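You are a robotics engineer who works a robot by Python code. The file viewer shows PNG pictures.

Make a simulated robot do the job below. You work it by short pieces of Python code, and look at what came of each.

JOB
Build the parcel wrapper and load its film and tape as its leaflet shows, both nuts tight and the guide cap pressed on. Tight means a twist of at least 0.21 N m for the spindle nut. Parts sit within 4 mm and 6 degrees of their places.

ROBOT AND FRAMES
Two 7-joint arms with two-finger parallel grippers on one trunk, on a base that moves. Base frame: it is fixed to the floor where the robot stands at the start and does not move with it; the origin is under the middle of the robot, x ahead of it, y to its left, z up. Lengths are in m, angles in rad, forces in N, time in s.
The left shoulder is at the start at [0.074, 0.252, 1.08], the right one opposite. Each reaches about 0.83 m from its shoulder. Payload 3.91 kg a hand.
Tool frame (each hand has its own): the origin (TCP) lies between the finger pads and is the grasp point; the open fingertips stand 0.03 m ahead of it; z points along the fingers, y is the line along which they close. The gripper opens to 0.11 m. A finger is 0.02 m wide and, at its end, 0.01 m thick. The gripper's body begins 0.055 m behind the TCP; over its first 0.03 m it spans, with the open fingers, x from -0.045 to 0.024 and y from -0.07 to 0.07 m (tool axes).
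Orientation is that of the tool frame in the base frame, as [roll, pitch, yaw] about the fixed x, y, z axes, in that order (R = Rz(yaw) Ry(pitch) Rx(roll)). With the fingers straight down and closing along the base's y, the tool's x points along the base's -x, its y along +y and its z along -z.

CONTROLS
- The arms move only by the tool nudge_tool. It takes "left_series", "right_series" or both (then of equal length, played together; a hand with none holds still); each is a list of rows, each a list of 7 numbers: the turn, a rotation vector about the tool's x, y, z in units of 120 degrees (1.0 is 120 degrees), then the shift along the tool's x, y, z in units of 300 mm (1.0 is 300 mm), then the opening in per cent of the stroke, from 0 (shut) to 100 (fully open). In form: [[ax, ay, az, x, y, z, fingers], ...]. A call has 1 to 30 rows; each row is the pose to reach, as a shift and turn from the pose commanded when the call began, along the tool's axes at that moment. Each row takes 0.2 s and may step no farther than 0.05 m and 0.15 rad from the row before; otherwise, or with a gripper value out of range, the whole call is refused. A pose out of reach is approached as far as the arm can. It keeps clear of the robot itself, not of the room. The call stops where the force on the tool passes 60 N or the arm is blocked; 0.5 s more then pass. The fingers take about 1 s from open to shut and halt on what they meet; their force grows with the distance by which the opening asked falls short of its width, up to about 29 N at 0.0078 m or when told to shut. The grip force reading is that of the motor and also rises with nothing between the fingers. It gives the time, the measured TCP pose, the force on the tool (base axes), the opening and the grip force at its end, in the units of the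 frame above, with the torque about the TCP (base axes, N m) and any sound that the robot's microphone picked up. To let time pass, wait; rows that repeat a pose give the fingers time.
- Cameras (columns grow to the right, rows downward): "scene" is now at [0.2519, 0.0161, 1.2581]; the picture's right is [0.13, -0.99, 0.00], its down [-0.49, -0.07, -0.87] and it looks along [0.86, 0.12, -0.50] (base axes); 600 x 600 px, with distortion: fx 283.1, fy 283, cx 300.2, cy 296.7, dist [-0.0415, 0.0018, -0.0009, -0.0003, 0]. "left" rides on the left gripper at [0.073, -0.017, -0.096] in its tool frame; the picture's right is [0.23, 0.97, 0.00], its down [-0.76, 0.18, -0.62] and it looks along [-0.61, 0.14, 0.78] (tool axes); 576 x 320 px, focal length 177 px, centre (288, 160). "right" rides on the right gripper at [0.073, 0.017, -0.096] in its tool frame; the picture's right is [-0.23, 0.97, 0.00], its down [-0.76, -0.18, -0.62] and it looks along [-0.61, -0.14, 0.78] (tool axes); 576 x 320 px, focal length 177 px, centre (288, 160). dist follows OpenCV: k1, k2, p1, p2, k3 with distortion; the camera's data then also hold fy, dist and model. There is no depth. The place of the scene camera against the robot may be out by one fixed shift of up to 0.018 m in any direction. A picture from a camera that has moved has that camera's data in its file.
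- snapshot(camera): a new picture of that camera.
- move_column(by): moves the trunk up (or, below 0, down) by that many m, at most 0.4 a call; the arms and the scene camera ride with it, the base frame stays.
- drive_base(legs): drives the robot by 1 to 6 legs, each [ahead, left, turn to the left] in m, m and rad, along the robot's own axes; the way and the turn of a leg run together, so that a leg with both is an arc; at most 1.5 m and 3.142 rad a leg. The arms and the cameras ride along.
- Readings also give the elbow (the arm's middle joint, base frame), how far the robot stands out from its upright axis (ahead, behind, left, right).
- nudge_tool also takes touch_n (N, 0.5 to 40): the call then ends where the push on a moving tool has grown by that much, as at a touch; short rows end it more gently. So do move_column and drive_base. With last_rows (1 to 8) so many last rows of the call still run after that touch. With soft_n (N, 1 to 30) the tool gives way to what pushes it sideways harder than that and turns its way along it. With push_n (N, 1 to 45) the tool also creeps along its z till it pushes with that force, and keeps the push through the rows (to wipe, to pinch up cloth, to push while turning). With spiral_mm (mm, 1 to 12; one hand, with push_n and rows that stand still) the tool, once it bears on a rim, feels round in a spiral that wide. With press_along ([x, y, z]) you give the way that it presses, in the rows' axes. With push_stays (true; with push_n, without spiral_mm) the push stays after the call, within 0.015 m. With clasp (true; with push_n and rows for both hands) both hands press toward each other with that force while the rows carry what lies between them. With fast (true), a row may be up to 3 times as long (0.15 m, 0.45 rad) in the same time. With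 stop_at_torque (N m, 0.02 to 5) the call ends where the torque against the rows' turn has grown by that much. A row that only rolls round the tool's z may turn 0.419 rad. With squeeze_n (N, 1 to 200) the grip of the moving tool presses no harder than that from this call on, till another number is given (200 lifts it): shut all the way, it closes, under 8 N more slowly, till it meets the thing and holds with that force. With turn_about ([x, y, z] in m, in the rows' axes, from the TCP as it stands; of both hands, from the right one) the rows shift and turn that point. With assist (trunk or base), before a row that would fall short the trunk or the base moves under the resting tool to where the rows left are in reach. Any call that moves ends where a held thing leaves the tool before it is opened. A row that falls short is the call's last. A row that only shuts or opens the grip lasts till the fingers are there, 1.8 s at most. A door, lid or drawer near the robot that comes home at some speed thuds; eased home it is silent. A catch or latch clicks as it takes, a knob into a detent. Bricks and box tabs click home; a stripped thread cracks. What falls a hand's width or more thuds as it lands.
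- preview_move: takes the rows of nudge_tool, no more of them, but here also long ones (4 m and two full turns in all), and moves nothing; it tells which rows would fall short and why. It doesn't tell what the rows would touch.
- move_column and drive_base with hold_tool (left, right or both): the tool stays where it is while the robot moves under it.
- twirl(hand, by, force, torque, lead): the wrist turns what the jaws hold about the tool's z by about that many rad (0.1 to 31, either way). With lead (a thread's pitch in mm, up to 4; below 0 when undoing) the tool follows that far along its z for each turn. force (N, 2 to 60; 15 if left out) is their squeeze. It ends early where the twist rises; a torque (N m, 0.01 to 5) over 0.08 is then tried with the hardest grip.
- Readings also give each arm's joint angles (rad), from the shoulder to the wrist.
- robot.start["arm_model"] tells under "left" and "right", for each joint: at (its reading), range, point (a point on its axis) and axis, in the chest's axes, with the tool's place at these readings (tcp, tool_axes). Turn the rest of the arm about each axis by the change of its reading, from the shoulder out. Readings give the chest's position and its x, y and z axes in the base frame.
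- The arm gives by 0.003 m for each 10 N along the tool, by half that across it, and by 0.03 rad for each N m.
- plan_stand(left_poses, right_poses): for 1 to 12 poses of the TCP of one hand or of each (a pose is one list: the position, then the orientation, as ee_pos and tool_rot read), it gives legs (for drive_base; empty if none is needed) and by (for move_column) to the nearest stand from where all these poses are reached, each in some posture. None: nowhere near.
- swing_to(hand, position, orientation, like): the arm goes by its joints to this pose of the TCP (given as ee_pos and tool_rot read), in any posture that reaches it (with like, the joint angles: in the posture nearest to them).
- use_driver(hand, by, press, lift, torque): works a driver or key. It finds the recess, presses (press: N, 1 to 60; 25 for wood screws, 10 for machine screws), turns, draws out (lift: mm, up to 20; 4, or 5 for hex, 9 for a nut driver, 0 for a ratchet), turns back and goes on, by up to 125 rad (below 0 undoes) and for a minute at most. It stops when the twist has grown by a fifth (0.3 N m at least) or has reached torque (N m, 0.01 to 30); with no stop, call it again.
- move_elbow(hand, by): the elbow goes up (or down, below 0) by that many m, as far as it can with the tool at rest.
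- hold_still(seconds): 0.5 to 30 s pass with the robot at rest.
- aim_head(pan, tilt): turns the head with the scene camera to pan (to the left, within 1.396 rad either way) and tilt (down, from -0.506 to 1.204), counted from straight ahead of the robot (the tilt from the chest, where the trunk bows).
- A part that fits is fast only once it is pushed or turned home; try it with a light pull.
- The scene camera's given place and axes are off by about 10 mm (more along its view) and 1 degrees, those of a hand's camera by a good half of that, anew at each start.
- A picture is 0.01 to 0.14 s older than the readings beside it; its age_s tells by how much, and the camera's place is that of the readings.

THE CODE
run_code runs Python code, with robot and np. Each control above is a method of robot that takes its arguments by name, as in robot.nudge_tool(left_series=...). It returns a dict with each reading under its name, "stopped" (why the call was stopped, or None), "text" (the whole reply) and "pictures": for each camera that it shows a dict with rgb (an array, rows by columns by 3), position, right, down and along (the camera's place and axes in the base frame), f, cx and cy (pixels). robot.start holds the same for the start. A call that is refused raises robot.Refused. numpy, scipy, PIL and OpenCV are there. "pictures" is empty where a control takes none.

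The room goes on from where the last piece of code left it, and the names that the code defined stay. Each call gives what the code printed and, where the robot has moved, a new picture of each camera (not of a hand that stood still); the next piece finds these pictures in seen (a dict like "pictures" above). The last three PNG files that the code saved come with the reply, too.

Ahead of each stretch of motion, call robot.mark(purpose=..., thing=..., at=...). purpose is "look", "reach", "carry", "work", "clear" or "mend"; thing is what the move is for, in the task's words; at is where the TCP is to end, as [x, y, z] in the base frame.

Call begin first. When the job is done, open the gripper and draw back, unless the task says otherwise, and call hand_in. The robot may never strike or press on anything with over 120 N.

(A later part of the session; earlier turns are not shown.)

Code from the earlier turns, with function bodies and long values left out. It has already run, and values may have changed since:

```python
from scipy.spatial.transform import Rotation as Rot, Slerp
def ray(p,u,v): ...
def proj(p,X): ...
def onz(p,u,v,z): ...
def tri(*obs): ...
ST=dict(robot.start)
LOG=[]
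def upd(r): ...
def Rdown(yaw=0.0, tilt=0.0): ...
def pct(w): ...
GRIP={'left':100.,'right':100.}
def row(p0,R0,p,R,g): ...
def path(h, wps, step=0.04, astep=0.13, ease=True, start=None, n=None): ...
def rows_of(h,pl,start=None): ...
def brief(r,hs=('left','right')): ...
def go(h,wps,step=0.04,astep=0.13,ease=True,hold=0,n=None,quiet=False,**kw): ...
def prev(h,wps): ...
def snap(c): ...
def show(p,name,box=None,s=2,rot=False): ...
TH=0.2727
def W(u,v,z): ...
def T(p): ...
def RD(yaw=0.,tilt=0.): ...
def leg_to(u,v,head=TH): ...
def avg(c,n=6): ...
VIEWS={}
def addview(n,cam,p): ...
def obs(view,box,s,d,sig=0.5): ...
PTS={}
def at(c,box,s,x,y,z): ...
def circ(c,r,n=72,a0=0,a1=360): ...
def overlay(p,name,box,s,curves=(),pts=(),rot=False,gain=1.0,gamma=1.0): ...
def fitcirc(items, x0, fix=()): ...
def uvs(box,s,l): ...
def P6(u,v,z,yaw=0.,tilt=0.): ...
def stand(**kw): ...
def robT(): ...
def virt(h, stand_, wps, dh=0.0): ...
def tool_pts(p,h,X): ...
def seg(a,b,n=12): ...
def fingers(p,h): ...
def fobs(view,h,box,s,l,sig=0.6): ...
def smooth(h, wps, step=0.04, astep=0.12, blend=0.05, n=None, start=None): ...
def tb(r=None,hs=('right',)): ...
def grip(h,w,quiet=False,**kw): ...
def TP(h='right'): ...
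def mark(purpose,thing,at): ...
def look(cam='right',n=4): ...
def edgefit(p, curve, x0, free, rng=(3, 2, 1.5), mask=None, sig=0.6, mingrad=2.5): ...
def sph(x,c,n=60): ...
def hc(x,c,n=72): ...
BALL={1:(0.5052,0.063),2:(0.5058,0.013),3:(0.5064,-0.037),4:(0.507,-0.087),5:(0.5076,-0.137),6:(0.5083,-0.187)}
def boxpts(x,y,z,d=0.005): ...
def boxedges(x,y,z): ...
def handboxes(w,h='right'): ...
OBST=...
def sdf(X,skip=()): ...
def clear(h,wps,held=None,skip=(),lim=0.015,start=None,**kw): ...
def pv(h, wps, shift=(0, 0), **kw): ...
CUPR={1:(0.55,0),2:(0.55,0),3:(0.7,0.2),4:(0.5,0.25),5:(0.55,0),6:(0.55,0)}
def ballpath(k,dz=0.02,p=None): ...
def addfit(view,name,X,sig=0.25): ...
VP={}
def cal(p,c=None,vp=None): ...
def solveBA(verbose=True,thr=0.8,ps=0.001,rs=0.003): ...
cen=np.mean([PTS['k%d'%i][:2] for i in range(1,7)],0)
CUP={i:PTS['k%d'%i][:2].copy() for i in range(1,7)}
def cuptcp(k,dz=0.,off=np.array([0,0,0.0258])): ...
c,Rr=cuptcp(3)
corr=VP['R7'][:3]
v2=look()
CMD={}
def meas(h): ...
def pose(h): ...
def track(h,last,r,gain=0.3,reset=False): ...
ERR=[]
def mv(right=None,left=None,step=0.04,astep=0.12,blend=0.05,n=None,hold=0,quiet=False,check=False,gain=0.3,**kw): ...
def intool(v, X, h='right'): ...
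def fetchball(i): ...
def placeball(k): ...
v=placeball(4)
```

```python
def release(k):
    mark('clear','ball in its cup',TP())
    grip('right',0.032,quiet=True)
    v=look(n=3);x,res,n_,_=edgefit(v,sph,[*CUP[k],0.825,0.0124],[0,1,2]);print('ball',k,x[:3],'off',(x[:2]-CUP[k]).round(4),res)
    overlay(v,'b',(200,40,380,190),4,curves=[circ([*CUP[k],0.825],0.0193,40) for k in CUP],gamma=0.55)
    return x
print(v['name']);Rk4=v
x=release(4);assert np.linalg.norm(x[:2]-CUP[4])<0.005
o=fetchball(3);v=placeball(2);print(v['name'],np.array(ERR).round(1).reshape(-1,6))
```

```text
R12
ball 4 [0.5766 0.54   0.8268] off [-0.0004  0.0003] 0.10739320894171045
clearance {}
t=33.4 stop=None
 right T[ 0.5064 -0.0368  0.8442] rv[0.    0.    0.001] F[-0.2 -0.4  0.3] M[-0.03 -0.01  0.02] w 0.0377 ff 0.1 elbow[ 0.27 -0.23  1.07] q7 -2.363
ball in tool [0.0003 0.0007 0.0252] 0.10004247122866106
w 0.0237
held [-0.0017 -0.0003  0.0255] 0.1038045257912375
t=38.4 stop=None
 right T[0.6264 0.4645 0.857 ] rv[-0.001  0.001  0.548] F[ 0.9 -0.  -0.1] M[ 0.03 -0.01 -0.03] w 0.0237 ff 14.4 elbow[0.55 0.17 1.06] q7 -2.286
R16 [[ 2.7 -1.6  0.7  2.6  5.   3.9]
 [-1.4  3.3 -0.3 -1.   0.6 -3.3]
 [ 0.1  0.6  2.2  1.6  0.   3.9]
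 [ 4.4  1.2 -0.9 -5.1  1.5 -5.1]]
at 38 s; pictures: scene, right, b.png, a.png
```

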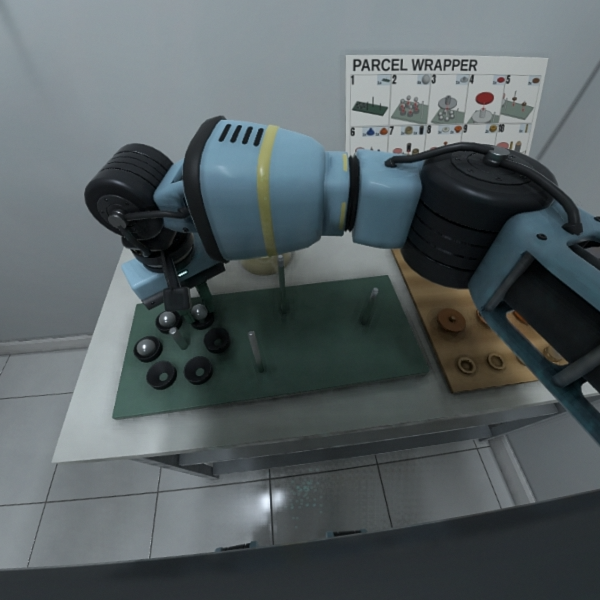

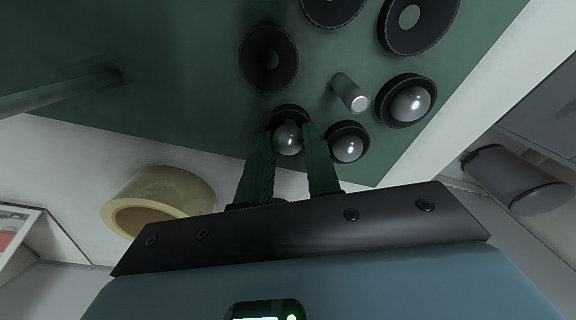

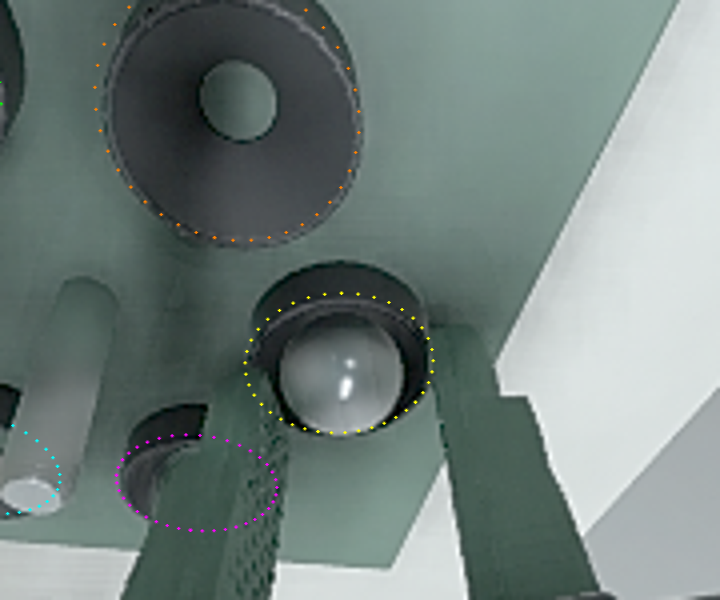

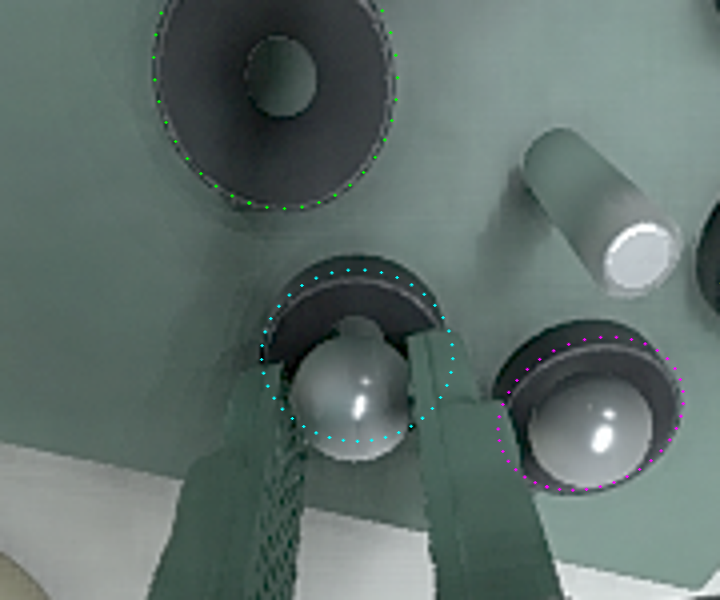

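```python
Rk2=v
def track(h,last,r,gain=0.3,reset=False,dist=1.):
    m=meas(h)
    if r['stopped'] or reset or 'short' in r['text'] or np.linalg.norm(m[0]-last[0])>0.008: CMD[h]=m;return
    e=(m[1]*last[1].inv()).as_rotvec();CMD[h]=(m[0],Rot.from_rotvec(gain*e)*last[1]);ERR.append((T(m[0]-last[0])*1000,T(e)*1000))
CMD['right']=(meas('right')[0],CMD['right'][1])
x=release(2);assert np.linalg.norm(x[:2]-CUP[2])<0.005
o=fetchball(4);v=placeball(5);print(v['name'],np.array(ERR).round(1).reshape(-1,6)[-2:])
```

```text
ball 2 [0.6256 0.4643 0.8262] off [0.0005 0.0001] 0.10947452060160323
clearance {}
t=43.0 stop=None
 right T[ 0.505  -0.0899  0.8443] rv[ 0.001  0.001 -0.   ] F[-0.5 -0.1  0.3] M[-0.03  0.01  0.02] w 0.0377 ff 0.0 elbow[ 0.24 -0.23  1.08] q7 -2.559
ball in tool [-0.0022  0.0036  0.0246] 0.10605541408151384
w 0.0237
held [-0.002  -0.0001  0.0221] 0.10777090016655144
t=48.3 stop=None
 right T[0.5335 0.5123 0.8582] rv[ 0.001 -0.001  0.549] F[-0.4  0.6 -0.2] M[ 0.01 -0.   -0.01] w 0.0237 ff 14.1 elbow[0.54 0.2  1.06] q7 -2.0
R20 [[-2.  -2.9  0.8  2.6  4.  -0.1]
 [ 0.5  1.2  0.9  3.8 -1.2 -2.1]]
at 48 s; pictures: scene, right, b.png, a.png
```

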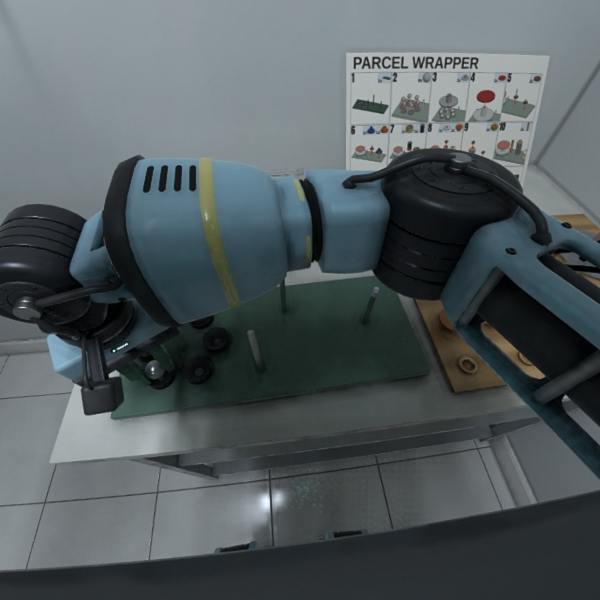

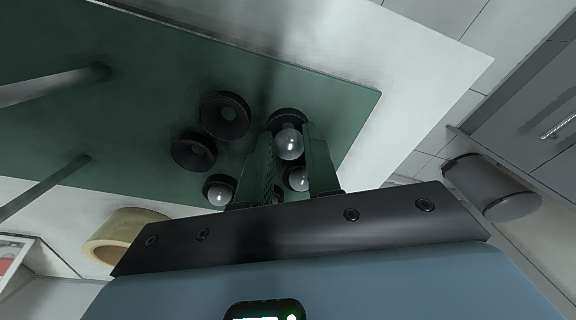

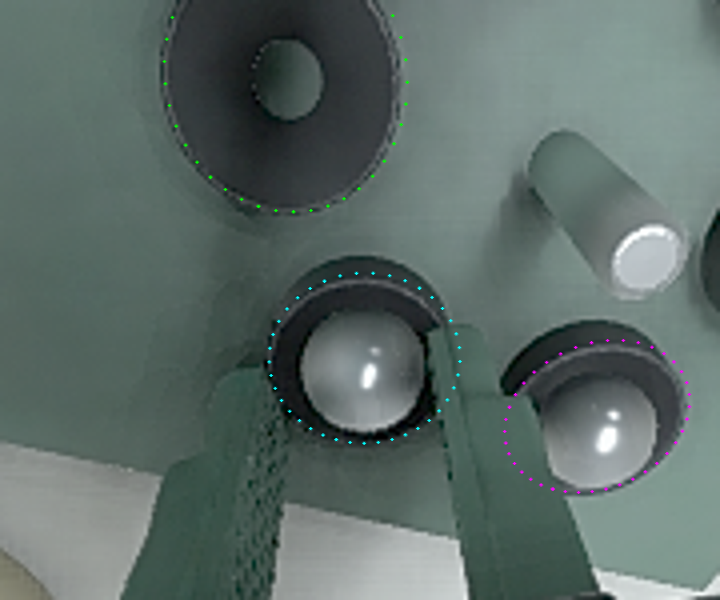

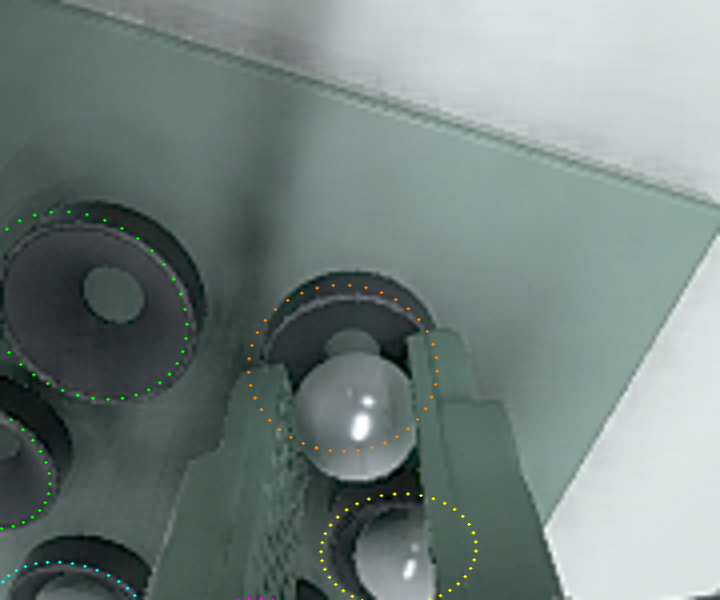

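```python
Rk5=v
def fetchball(i):
    p=TP();Rr=pose('right')[1];b=BALL[i]
    wps=[((p[0],p[1],0.955),Rr),((0.5*(0.53+p[0]),0.40,0.975),RD(0.45),0.038),((0.52,0.22,0.975),RD(0.2)),((b[0],b[1],0.93),RD()),((b[0],b[1],0.872),RD())]
    clear('right',wps,lim=0.004)
    mark('reach','next ball',(*b,0.8435))
    mv(right=wps,check=True,step=0.045)
    v=look(n=2);x,res,n_,_=edgefit(v,sph,[*b,0.818,0.0124],[0,1]);print('ball',x,res)
    mv(right=[((x[0],x[1],0.8435),RD())],step=0.025,quiet=True)
    v=look(n=2);x,res,n_,_=edgefit(v,sph,[*b,0.818,0.0124],[0,1,2]);o=intool(v,x[:3]);print('ball in tool',o,res)
    assert abs(o[0])<0.004 and abs(o[1])<0.004 and 0.021<o[2]<0.0275
    grip('right',0,squeeze_n=15,quiet=True);print('w',ST['right_width']);assert 0.022<ST['right_width']<0.026
    v=look(n=2);x,res,n_,_=edgefit(v,sph,[*b,0.818,0.0124],[0,1,2]);o=intool(v,x[:3]);print('held',o,res)
    return o
x=release(5);assert np.linalg.norm(x[:2]-CUP[5])<0.005
o=fetchball(5);v=placeball(6);print(v['name'],np.array(ERR).round(1).reshape(-1,6)[-3:])
```

```text
ball 5 [0.5348 0.514  0.825 ] off [0.0018 0.0029] 0.12074617654596152
clearance {}
t=53.1 stop=None
 right T[ 0.5051 -0.1365  0.8697] rv[-0.001 -0.001 -0.001] F[ 0.2 -0.7 -0.8] M[0.04 0.04 0.02] w 0.0378 ff 0.0 elbow[ 0.21 -0.24  1.08] q7 -2.721
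ball [ 0.5086 -0.1361  0.818   0.0124] 0.2989136871827123
ball in tool [0.0035 0.0019 0.0259] 0.10614999283514294
w 0.0235
held [0.0031 0.0011 0.0254] 0.1263600602014665
t=59.3 stop=None
 right T[0.533  0.4613 0.8574] rv[ 0.    -0.001  0.549] F[-0.7 -1.1 -0.7] M[ 0.02  0.02 -0.03] w 0.0235 ff 12.7 elbow[0.55 0.15 1.05] q7 -1.962
R25 [[-2.5  0.5 -2.3 -3.6 -4.  -3.1]
 [ 2.1 -1.6  1.5 -3.6 -4.  -3.1]
 [-2.5  1.5  0.1  2.3 -4.5 -2.1]]
at 59 s; pictures: scene, right, b.png, a.png
```

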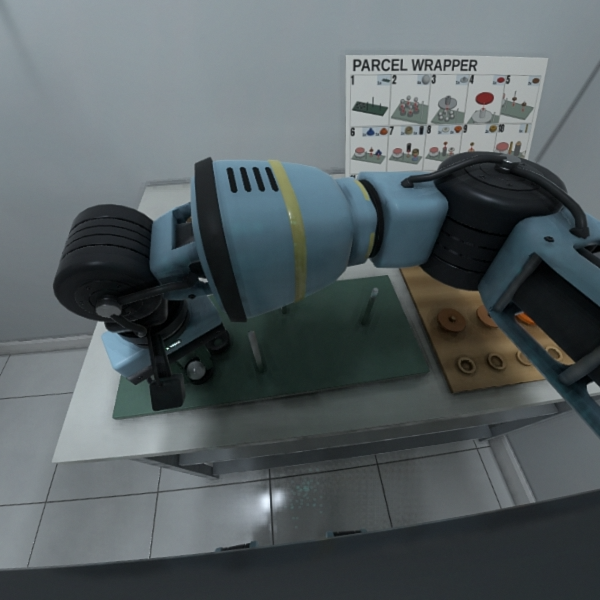

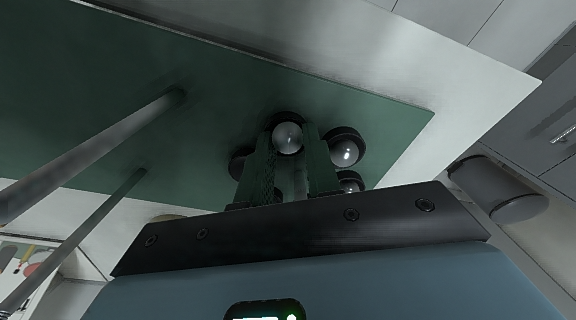

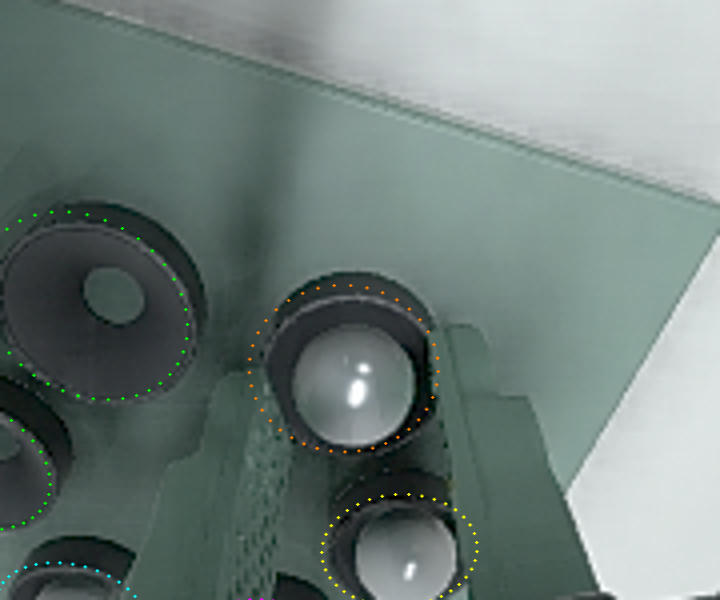

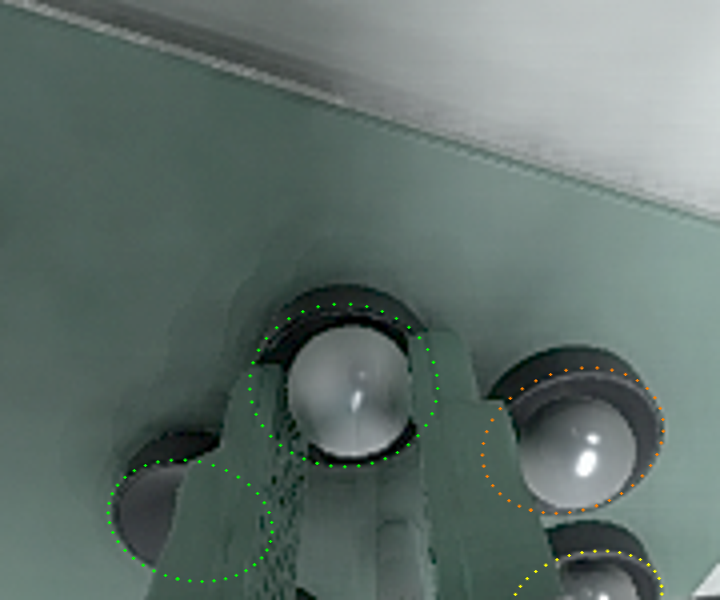

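```python
Rk6=v
r=robot.snapshot(camera='right');print(r['text']);print(ST['right_ee_pos'],ST['right_tool_rot'])
for n in sorted([k for k in VIEWS if k[0]=='R' and int(k[1:])>=3],key=lambda s:int(s[1:])):
    p=VIEWS[n];print(n,intool(p,T(p['position'])),p['age_s'])
for l in LOG[-12:]: print(l['time_s'],T(l['right_ee_pos']),l['right_tool_rot'],l['chest position'],l['robot x, y, heading'])
```

```text
taken
[0.3891, 0.5878, 0.8574] [3.142, 0.005, -2.321]
R3 [ 0.0733  0.0165 -0.096 ] 0.036
R5 [ 0.0724  0.0165 -0.0955] 0.05
R7 [ 0.0725  0.0175 -0.096 ] 0.045
R8 [ 0.0703  0.0159 -0.0956] 0.027
R9 [ 0.0703  0.0159 -0.0956] 0.043
R10 [ 0.0723  0.0176 -0.096 ] 0.039
R11 [ 0.0728  0.0181 -0.0968] 0.037
R12 [ 0.0728  0.0166 -0.0961] 0.049
R13 [ 0.0729  0.0166 -0.0961] 0.042
R14 [ 0.0726  0.0184 -0.0979] 0.044
R15 [ 0.0709  0.0168 -0.0974] 0.026
R16 [ 0.0726  0.0169 -0.0978] 0.054
R17 [ 0.0723  0.0172 -0.0972] 0.054
R18 [ 0.0726  0.017  -0.0963] 0.049
R19 [ 0.0723  0.0171 -0.0965] 0.047
R20 [ 0.0719  0.0181 -0.0962] 0.026
R21 [ 0.0718  0.018  -0.0963] 0.032
R22 [ 0.0726  0.0176 -0.0984] 0.037
R23 [ 0.0737  0.0181 -0.0961] 0.036
R24 [ 0.0737  0.0181 -0.0961] 0.034
R25 [ 0.0722  0.017  -0.0955] 0.029
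33.4 [ 0.5065 -0.0364  0.8457] [3.14, 0.0, -2.865] [0.1024, 0.3943, 1.0893] [0.0438, 0.3794, 0.274]
34.4 [ 0.5048 -0.0364  0.8453] [3.14, 0.001, -2.865] [0.1024, 0.3943, 1.0893] [0.0438, 0.3794, 0.274]
38.4 [0.6295 0.4654 0.8564] [-3.138, -0.004, -2.324] [0.102, 0.3943, 1.0928] [0.0438, 0.3794, 0.274]
39.0 [0.6292 0.4634 0.857 ] [-3.138, -0.004, -2.324] [0.102, 0.3942, 1.0928] [0.0438, 0.3794, 0.274]
43.0 [ 0.505  -0.0899  0.8443] [3.139, -0.004, -2.869] [0.1025, 0.3946, 1.0875] [0.0438, 0.3794, 0.274]
44.2 [ 0.5051 -0.0894  0.8446] [3.14, -0.001, -2.865] [0.1025, 0.3946, 1.0875] [0.0438, 0.3794, 0.274]
48.3 [0.5335 0.5123 0.8582] [3.139, 0.003, -2.321] [0.1022, 0.3943, 1.0895] [0.0438, 0.3794, 0.274]
48.8 [0.5335 0.5122 0.8578] [3.139, 0.003, -2.321] [0.1022, 0.3943, 1.0895] [0.0438, 0.3794, 0.274]
53.1 [ 0.5051 -0.1365  0.8697] [-3.138, 0.004, -2.872] [0.103, 0.3952, 1.0837] [0.0438, 0.3794, 0.274]
54.1 [ 0.5107 -0.1376  0.845 ] [-3.138, 0.004, -2.872] [0.1028, 0.3952, 1.0837] [0.0438, 0.3794, 0.274]
55.3 [ 0.5108 -0.1377  0.8447] [-3.138, 0.004, -2.872] [0.1029, 0.3951, 1.0837] [0.0438, 0.3794, 0.274]
59.3 [0.533  0.4613 0.8574] [3.142, 0.005, -2.321] [0.1016, 0.3943, 1.0927] [0.0438, 0.3794, 0.274]
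at 59 s; pictures: none, as the robot has not moved
```

```python
HIST={}
def reset_cmd(h): m=meas(h);CMD[h]=m;HIST[h]=[[m[0],m[1],m[0],m[1]]]
def track(h,last,r,gain=0.3,reset=False):
    m=meas(h)
    if r['stopped'] or reset or 'short' in r['text'] or np.linalg.norm(m[0]-last[0])>0.008 or h not in HIST: reset_cmd(h);return
    ERR.append((T(m[0]-last[0])*1000,T((m[1]*last[1].inv()).as_rotvec())*1000))
    H=HIST[h];H.append([last[0],last[1],m[0],m[1]]);del H[:-14]
    A=[];b=[]
    for Dp,DR,Mp,MR in H:
        d=Dp-last[0];Kx=np.array([[0,-d[2],d[1]],[d[2],0,-d[0]],[-d[1],d[0],0]])
        A+=[np.hstack([np.eye(3),-Kx])/0.0012,np.hstack([np.zeros((3,3)),np.eye(3)])/0.004];b+=[(Mp-Dp)/0.0012,(MR*DR.inv()).as_rotvec()/0.004]
    x=np.linalg.lstsq(np.vstack(A),np.concatenate(b),rcond=None)[0];G=Rot.from_rotvec(x[3:])
    for e in H: e[0]=last[0]+x[:3]+G.apply(e[0]-last[0]);e[1]=G*e[1]
    CMD[h]=(H[-1][0],H[-1][1])
HIST['right']=[[*CMD['right'],*meas('right')]]
x=release(6);assert np.linalg.norm(x[:2]-CUP[6])<0.005
o=fetchball(6);v=placeball(1);print(v['name'],np.array(ERR).round(1).reshape(-1,6)[-3:])
```

```text
ball 6 [0.5365 0.4612 0.8253] off [0.001  0.0014] 0.07611285991082542
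clearance {}
t=64.4 stop=None
 right T[ 0.5107 -0.1874  0.8738] rv[-0.002 -0.001  0.003] F[-0.5  0.5  0.1] M[ 0.03  0.   -0.01] w 0.0383 ff 0.0 elbow[ 0.21 -0.23  1.09] q7 -2.906
ball [ 0.5089 -0.1871  0.818   0.0124] 0.18640514389663873
ball in tool [0.     0.0016 0.0239] 0.09943301963246251
w 0.024
held [0.0004 0.0002 0.024 ] 0.11337636234842466
t=70.7 stop=None
 right T[0.5822 0.4367 0.8568] rv[-0.     0.002  0.55 ] F[ 0.3  0.1 -0.6] M[-0.03 -0.    0.01] w 0.024 ff 14.3 elbow[0.55 0.13 1.06] q7 -2.128
R30 [[ 2.6 -0.6  2.6  0.4  0.   5.9]
 [-0.3 -1.4  0.2  0.6 -0.  -5.1]
 [ 1.   1.  -1.  -2.6  5.4  0.9]]
at 71 s; pictures: scene, right, b.png, a.png
```

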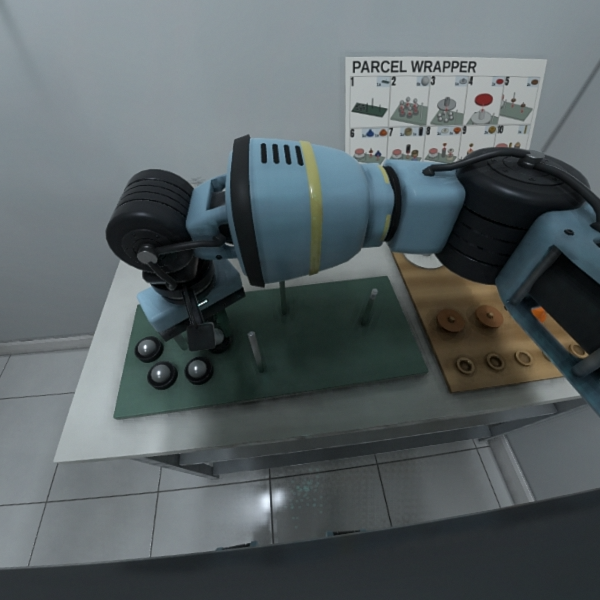

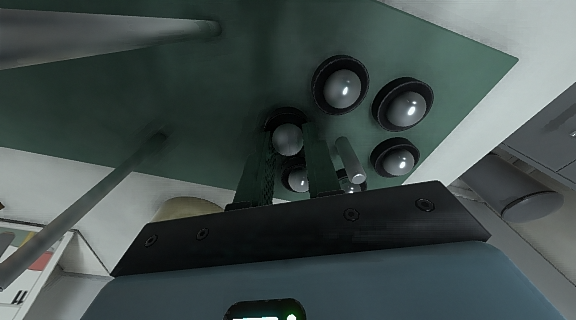

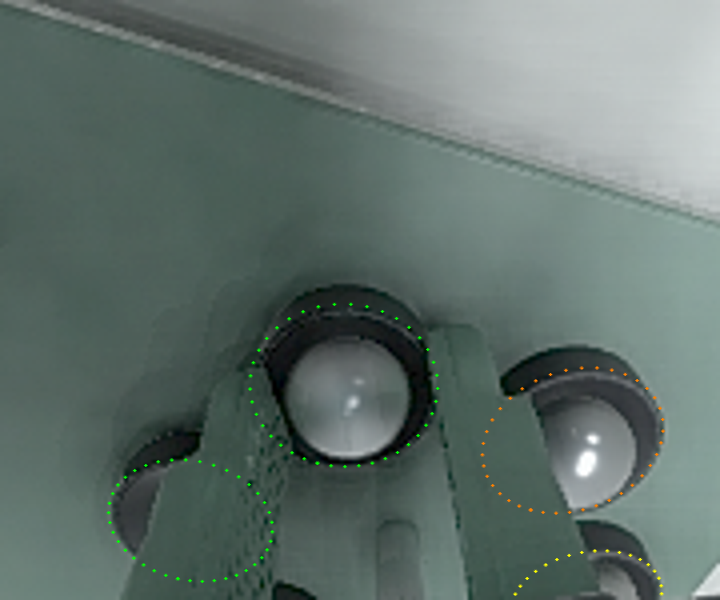

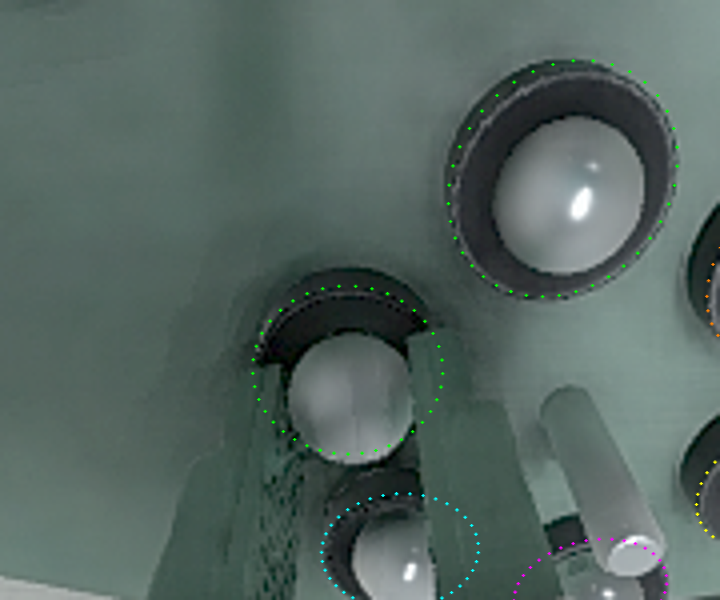

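```python
Rk1=v
x=release(1)
print(robT())
p=TP()
for sh in[(0.04,-0.04),(0.04,-0.06),(0.04,-0.1),(0.03,-0.02)]:
    a=pv('right',[((p[0]+sh[0],p[1]+sh[1],0.98),RD(0.55)),((0.55,0.2,1.0),RD(0.1)),((0.66,-0.2,0.98),RD(-0.5)),((0.704,-0.312,0.94),RD(-0.6)),((0.704,-0.312,0.86),RD(-0.6))],sh,step=0.05)
    b=pv('right',[((p[0]+sh[0],p[1]+sh[1],1.0),RD(0.55)),((0.579,0.488,1.03),RD(0.4)),((0.579,0.488,0.89),RD(0.4))],sh)
    print(sh,a,'|',b)
```

```text
ball 1 [0.5827 0.4367 0.8259] off [0.0008 0.0003] 0.09926378785713204
(array([0.1444, 0.3536]), 0.0013000000000000234)
(0.04, -0.04) ok |  row 6, 7, 8, 9 (row 6: the arm would meet the robot's body; short by 0.014 m and 0.017 rad; another posture of the arm reaches the last pose;
(0.04, -0.06) ok |  row 6, 7, 8, 9, 10, 11 (row 6: the arm would meet the robot's body; short by 0.006 m and 0.0 rad; no clear posture reaches the last pose from
(0.04, -0.1) ok |  row 6, 7, 8, 9, 10, 11, 12 (row 6: the arm would meet the robot's body; short by 0.009 m and 0.0 rad; no clear posture reaches the last pose 
(0.03, -0.02) ok | ok
at 71 s; pictures: scene, right, b.png
```

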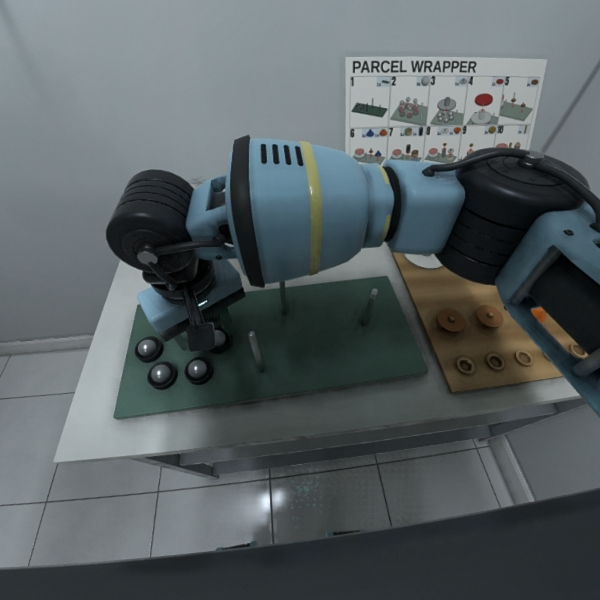

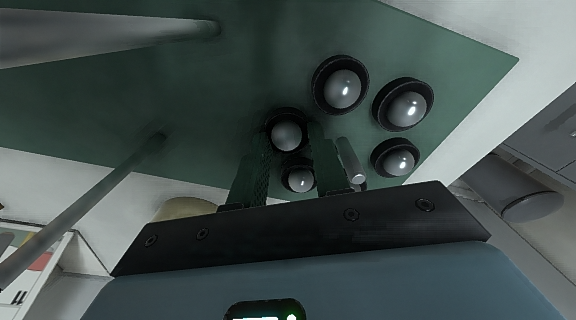

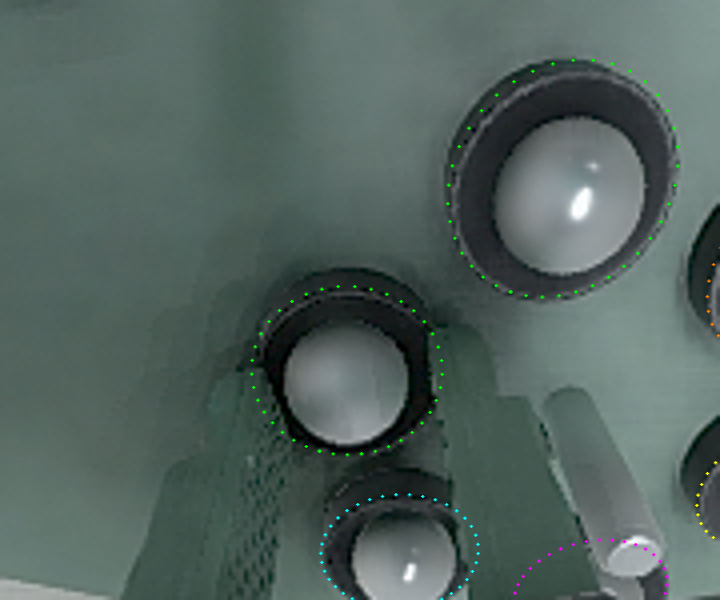

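```python
p=TP()
wps=[((p[0],p[1],0.97),RD(0.55)),((0.54,0.38,0.995),RD(0.45),0.06),((0.55,0.2,0.985),RD(0.1)),((0.60,-0.10,0.93),RD(-0.4))]
clear('right',wps,lim=0.01)
mark('reach','grey turntable',(0.704,-0.312,0.86))
mv(right=wps,check=True,step=0.045)
Ra=look();Sa=look('scene')
def drive(du,dv,dh=0.,**kw):
    (p,hh)=robT();lg=leg_to(p[0]+du,p[1]+dv,TH+hh+dh)
    r=upd(robot.drive_base(legs=[lg],**kw));reset_cmd('left');reset_cmd('right');tb(r,('right','left'));print('robot',robT());return r
drive(0.03,-0.02)
Rb=look();print(Ra['name'],Rb['name'])
overlay(Ra,'a',(0,0,576,320),2.6,pts=list(PTS.values()),gamma=0.6)
overlay(Rb,'b',(130,60,450,230),4.7,gamma=0.6)
overlay(Sa,'c',(100,200,350,425),4,gamma=0.6)
```

```text
clearance {'pivot': (0.0084, 'fing1', array([0.582, 0.437, 0.864]))}
t=74.9 stop=None
 right T[ 0.6003 -0.1005  0.9301] rv[ 0.   0.  -0.4] F[-0.7  0.2  0.2] M[-0.   -0.01  0.03] w 0.0597 ff 0.1 elbow[ 0.32 -0.22  1.08] q7 -2.253
t=76.1 stop=None
 right T[ 0.6326 -0.1227  0.93  ] rv[ 0.003  0.002 -0.401] F[0.2 0.1 0. ] M[-0.   -0.01  0.01] w 0.0597 ff 0.0 elbow[ 0.35 -0.24  1.08] q7 -2.251
 left T[0.4801 0.7401 1.078 ] rv[ 0.002 -0.    -0.498] F[-0.8  0.2  0.5] M[ 0.02  0.02 -0.01] w 0.1101 ff 0.1 elbow[0.27 0.91 1.12] q7 -2.848
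robot (array([0.1774, 0.329 ]), 0.004300000000000026)
R32 R34
at 76 s; pictures: scene, right, left, a.png, b.png, c.png
```

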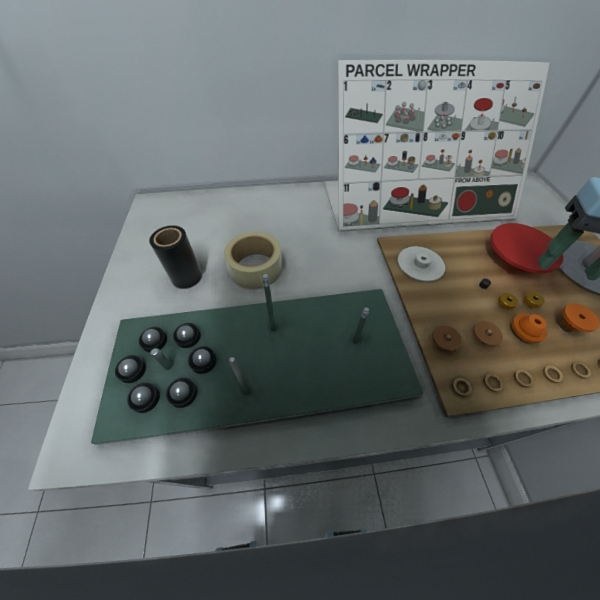

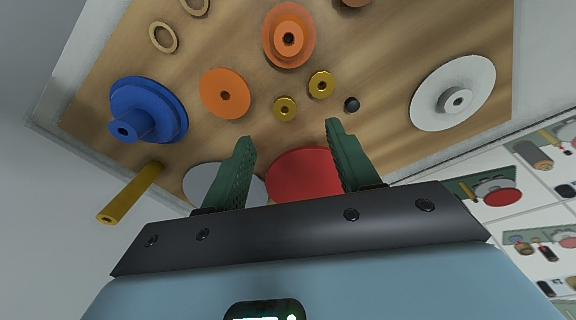

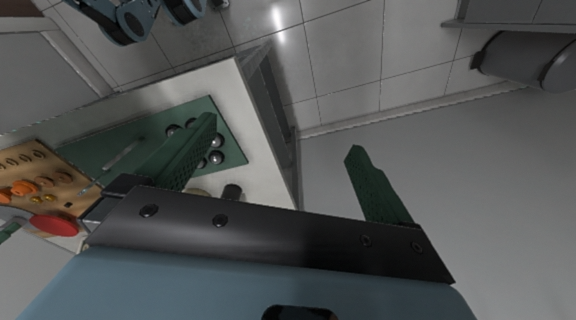

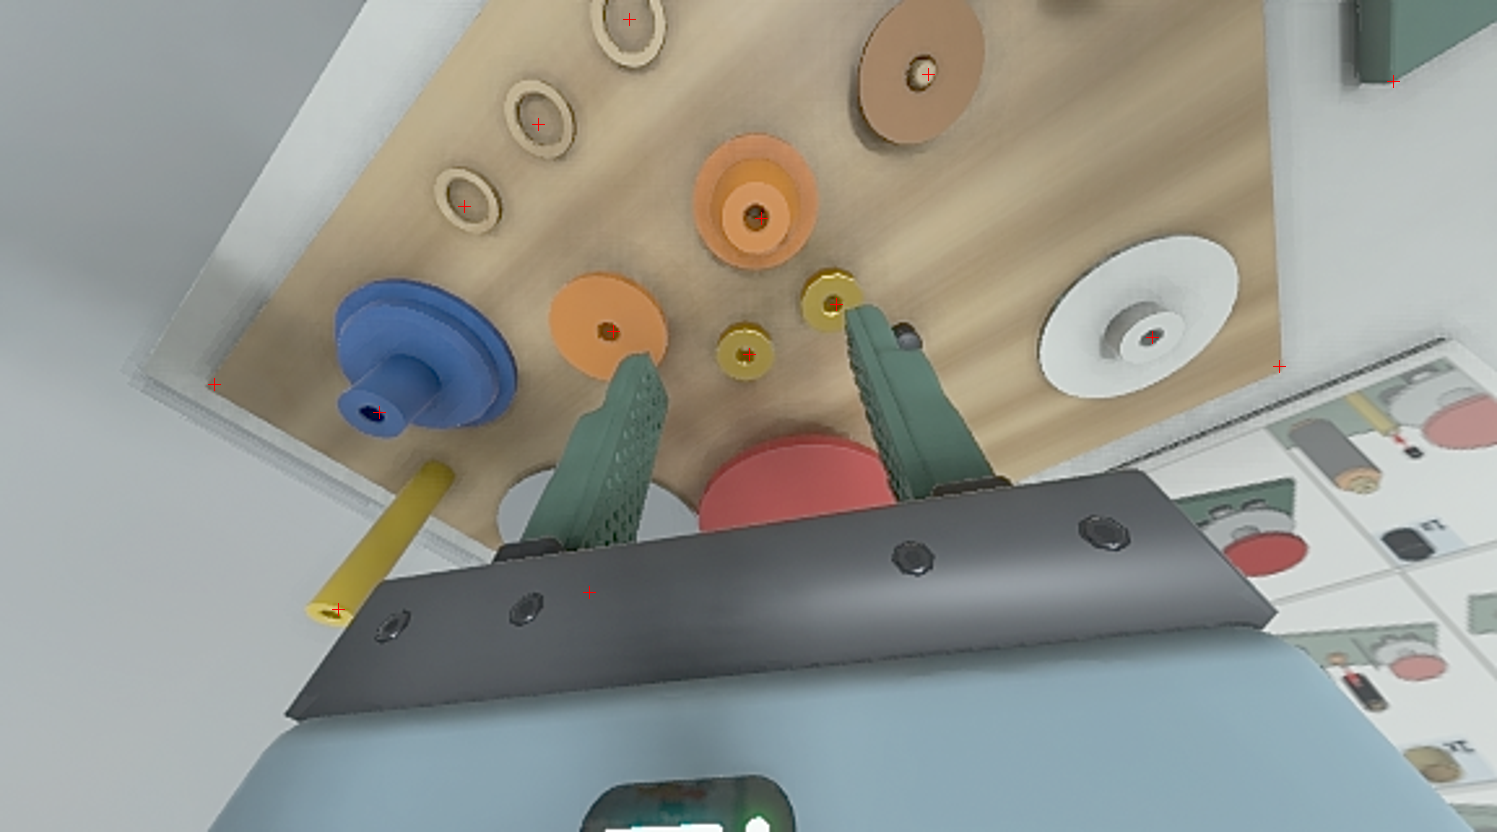

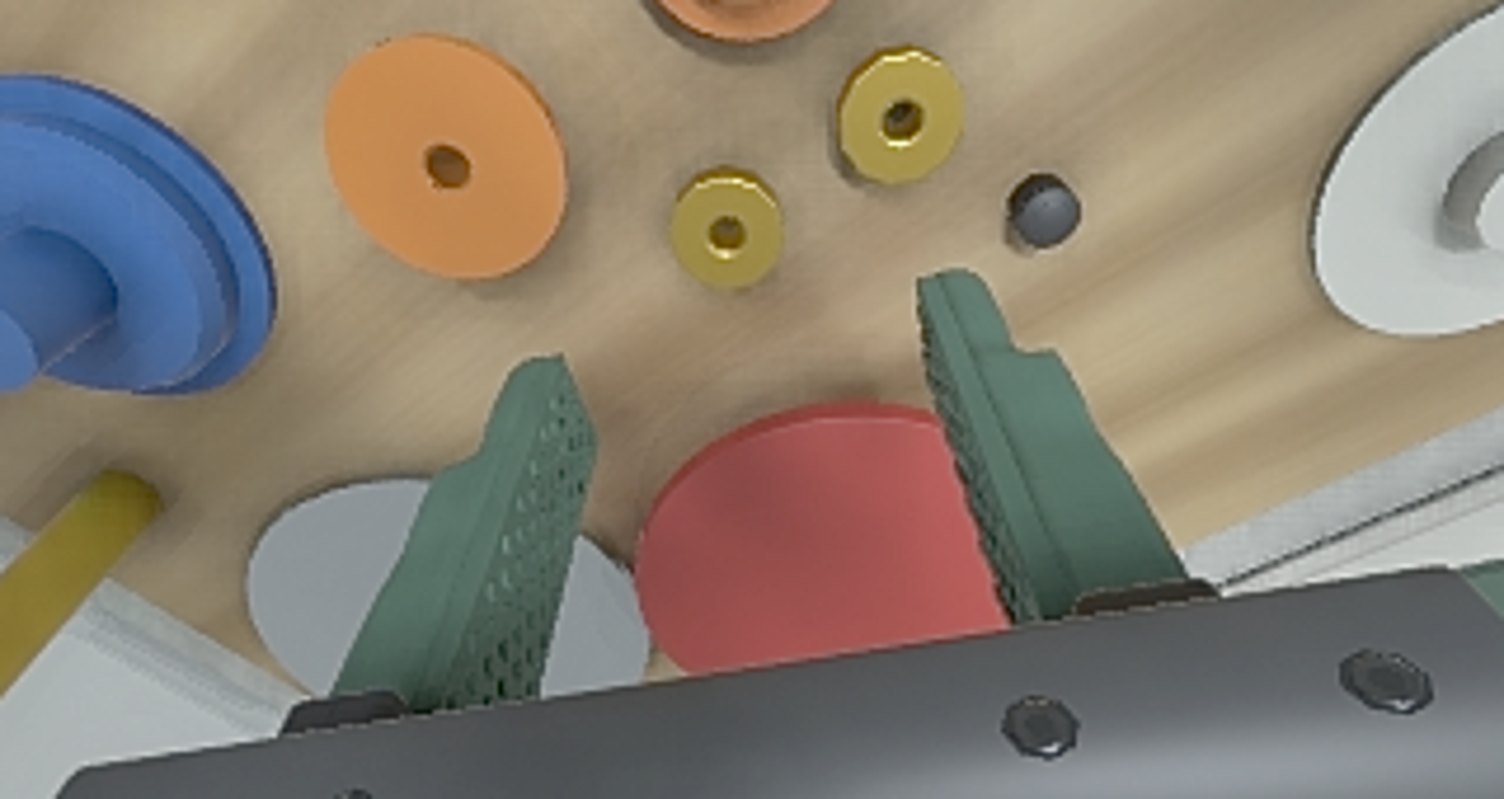

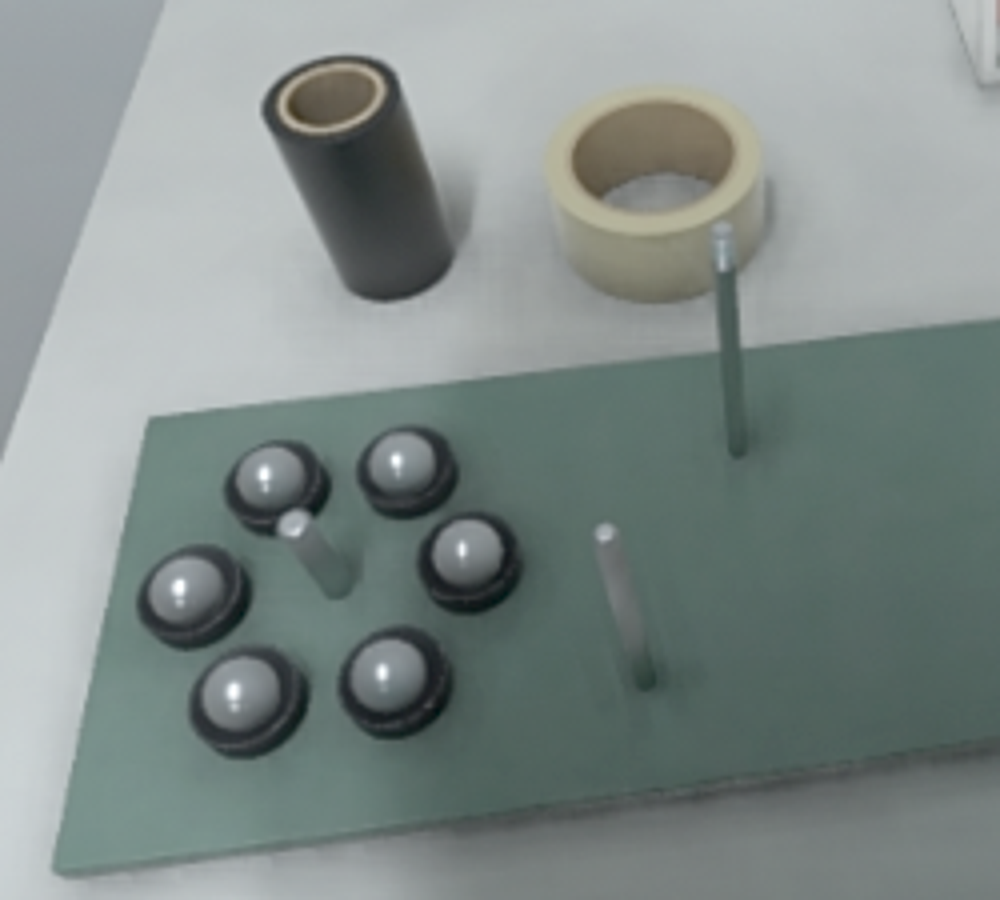

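```python
obs('R32',(0,0),2.6,dict(cA=(756,217),cB=(608,331),n1=(833,304),n2=(745,354),wh=(1151,337),bl=(372,412),yT=(330,613),w2=(926,72),BR=(1391,81),tBL=(1281,368)),0.5)
obs('R34',(130,60),4.7,dict(cB=(448,166),n1=(902,119),n2=(728,232)),0.35)
obs('R34',(0,0),1,dict(cA=(288.6,39),bl=(122.6,131.8),wh=(458,102),yT=(107,220)),0.6)
obs('R16',(200,40),4,dict(k1=(281,76),pT=(639,257)),0.35)
obs('R12',(200,40),4,dict(k5=(238,101),pT=(28,495)),0.35)
obs('R8',(200,40),5,dict(k2=(146,319),k4=(729,253),pT=(425,304)),0.3)
solveBA(verbose=('cA','cB','n1','n2','wh','bl','yT','w1','w2','pT','gr'))
for nm,vn,x0 in[('red','R34',[0.743,-0.165,0.842,0.064]),('red','R32',[0.743,-0.165,0.842,0.064])]:
    pass
redpts=[('R34',uvs((130,60),4.7,[(637,575),(660,510),(720,455),(790,425),(870,417),(935,424),(648,625),(685,670)])),
 ('R2',uvs((15,20),4.7,[(1032,850),(1015,810),(980,780),(1025,890)])),
 ('S1',uvs((385,250),10,[(157,190),(220,115),(340,91),(480,111),(620,170),(710,245),(741,310),(705,375),(620,412),(520,422),(400,400),(280,352),(190,280)])),
 ('L1',uvs((0,135),12,[(0,205),(150,250),(300,320),(430,415),(520,530),(500,595),(420,623),(250,607),(100,568),(10,525)]))]
print(fitcirc(redpts,[0.743,-0.165,0.842,0.064]))
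print(fitcirc([('R34',uvs((130,60),4.7,[(248,580),(270,525),(330,490),(410,480),(265,650),(305,690),(600,548),(640,600),(647,660)])),('S1',uvs((385,250),10,[(745,290),(800,245),(900,222),(1020,235),(738,370),(800,455),(880,525),(970,578),(1340,625),(1395,595)])),('R2',uvs((15,20),4.7,[(471,745),(495,703),(560,688),(640,700),(720,740),(500,810)]))],[0.704,-0.312,0.81,0.072]))
```

```text
scene [ 0.0066 -0.0001  0.      0.0104  0.0177  0.0174 -0.0038 -0.0062 -0.0073] [0.0064 0.0046 0.005  0.0038 0.0028 0.0025 0.0046 0.0064 0.005 ]
left [ 0.0015 -0.0045 -0.0001 -0.002   0.0011 -0.0103 -0.0017] [0.0005 0.0006 0.0008 0.0031 0.0023 0.0021 0.0032]
right [-0.0001 -0.0004  0.0021  0.0093 -0.0027  0.0001 -0.0001] [0.0004 0.0005 0.0008 0.0031 0.0021 0.0017 0.0033]
bl [ 0.5438 -0.2764  0.8561] [0.0009 0.0013 0.0013]
cA [ 0.5829 -0.0846  0.839 ] [0.0008 0.0007 0.001 ]
cB [ 0.5832 -0.1666  0.8386] [0.0009 0.0009 0.0012]
gr [ 0.7032 -0.3086  0.8591] [0.0048 0.0063 0.0044]
n1 [ 0.6402 -0.0804  0.8197] [0.0009 0.0007 0.0012]
n2 [ 0.6381 -0.1303  0.8194] [0.001  0.0008 0.0013]
pT [0.5797 0.4879 0.8621] [0.0007 0.0006 0.0009]
w1 [0.5811 0.0598 0.8226] [0.0009 0.0006 0.0011]
w2 [ 0.5821 -0.01    0.8227] [0.0008 0.0006 0.001 ]
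wh [0.7474 0.0381 0.8228] [0.0011 0.0007 0.0012]
yT [ 0.5962 -0.3595  0.9031] [0.0013 0.0032 0.0019]
rms px 0.22769896855798466 cost 74.35486304480165
finger res [-0.5 -0.3  0.2  1.4 -0.3 -0.3 -0.1  1.  -0.   0.2  0.2 -1.7 -0.  -0.3 -0.6  1.6  0.7 -1.1  1.   0.7 -0.5 -0.5]
  big ('S1', 'tFL') [-0.3465  0.8459]
(array([ 0.7444, -0.1635,  0.8429,  0.0646]), 0.5577695947576163)
(array([ 0.7079, -0.3159,  0.8083,  0.0762]), 0.3366372024929218)
at 76 s; pictures: none, as the robot has not moved
```

```python
OBST['grey']=(0.707,-0.315,0.076,0.8,0.809);OBST['grey2']=(0.707,-0.315,0.02,0.8,0.862)
wps=[((0.70,-0.27,0.935),RD(-0.55)),((0.706,-0.314,0.905),RD(-0.6),0.062)]
clear('right',wps,lim=0.04)
mv(right=wps,check=True)
Rc=look();print(Rc['name'],ST['stands out'])
overlay(Rc,'a',(170,40,420,220),6,gamma=0.6)
overlay(Rc,'b',(326,40,576,260),6,gamma=0.6)
```

```text
clearance {'grey2': (0.0169, 'tip-1', array([ 0.706, -0.314,  0.905])), 'wall': (0.0278, 'body', array([ 0.706, -0.314,  0.905]))}
t=78.7 stop=None
 right T[ 0.706  -0.3128  0.9056] rv[-0.001 -0.001 -0.597] F[ 0.5 -0.9  0.3] M[ 0.01 -0.03 -0.03] w 0.0616 ff 0.1 elbow[ 0.41 -0.21  1.07] q7 -2.777
R35 [0.578, 0.307, 0.653, 0.704]
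at 79 s; pictures: scene, right, a.png, b.png
```

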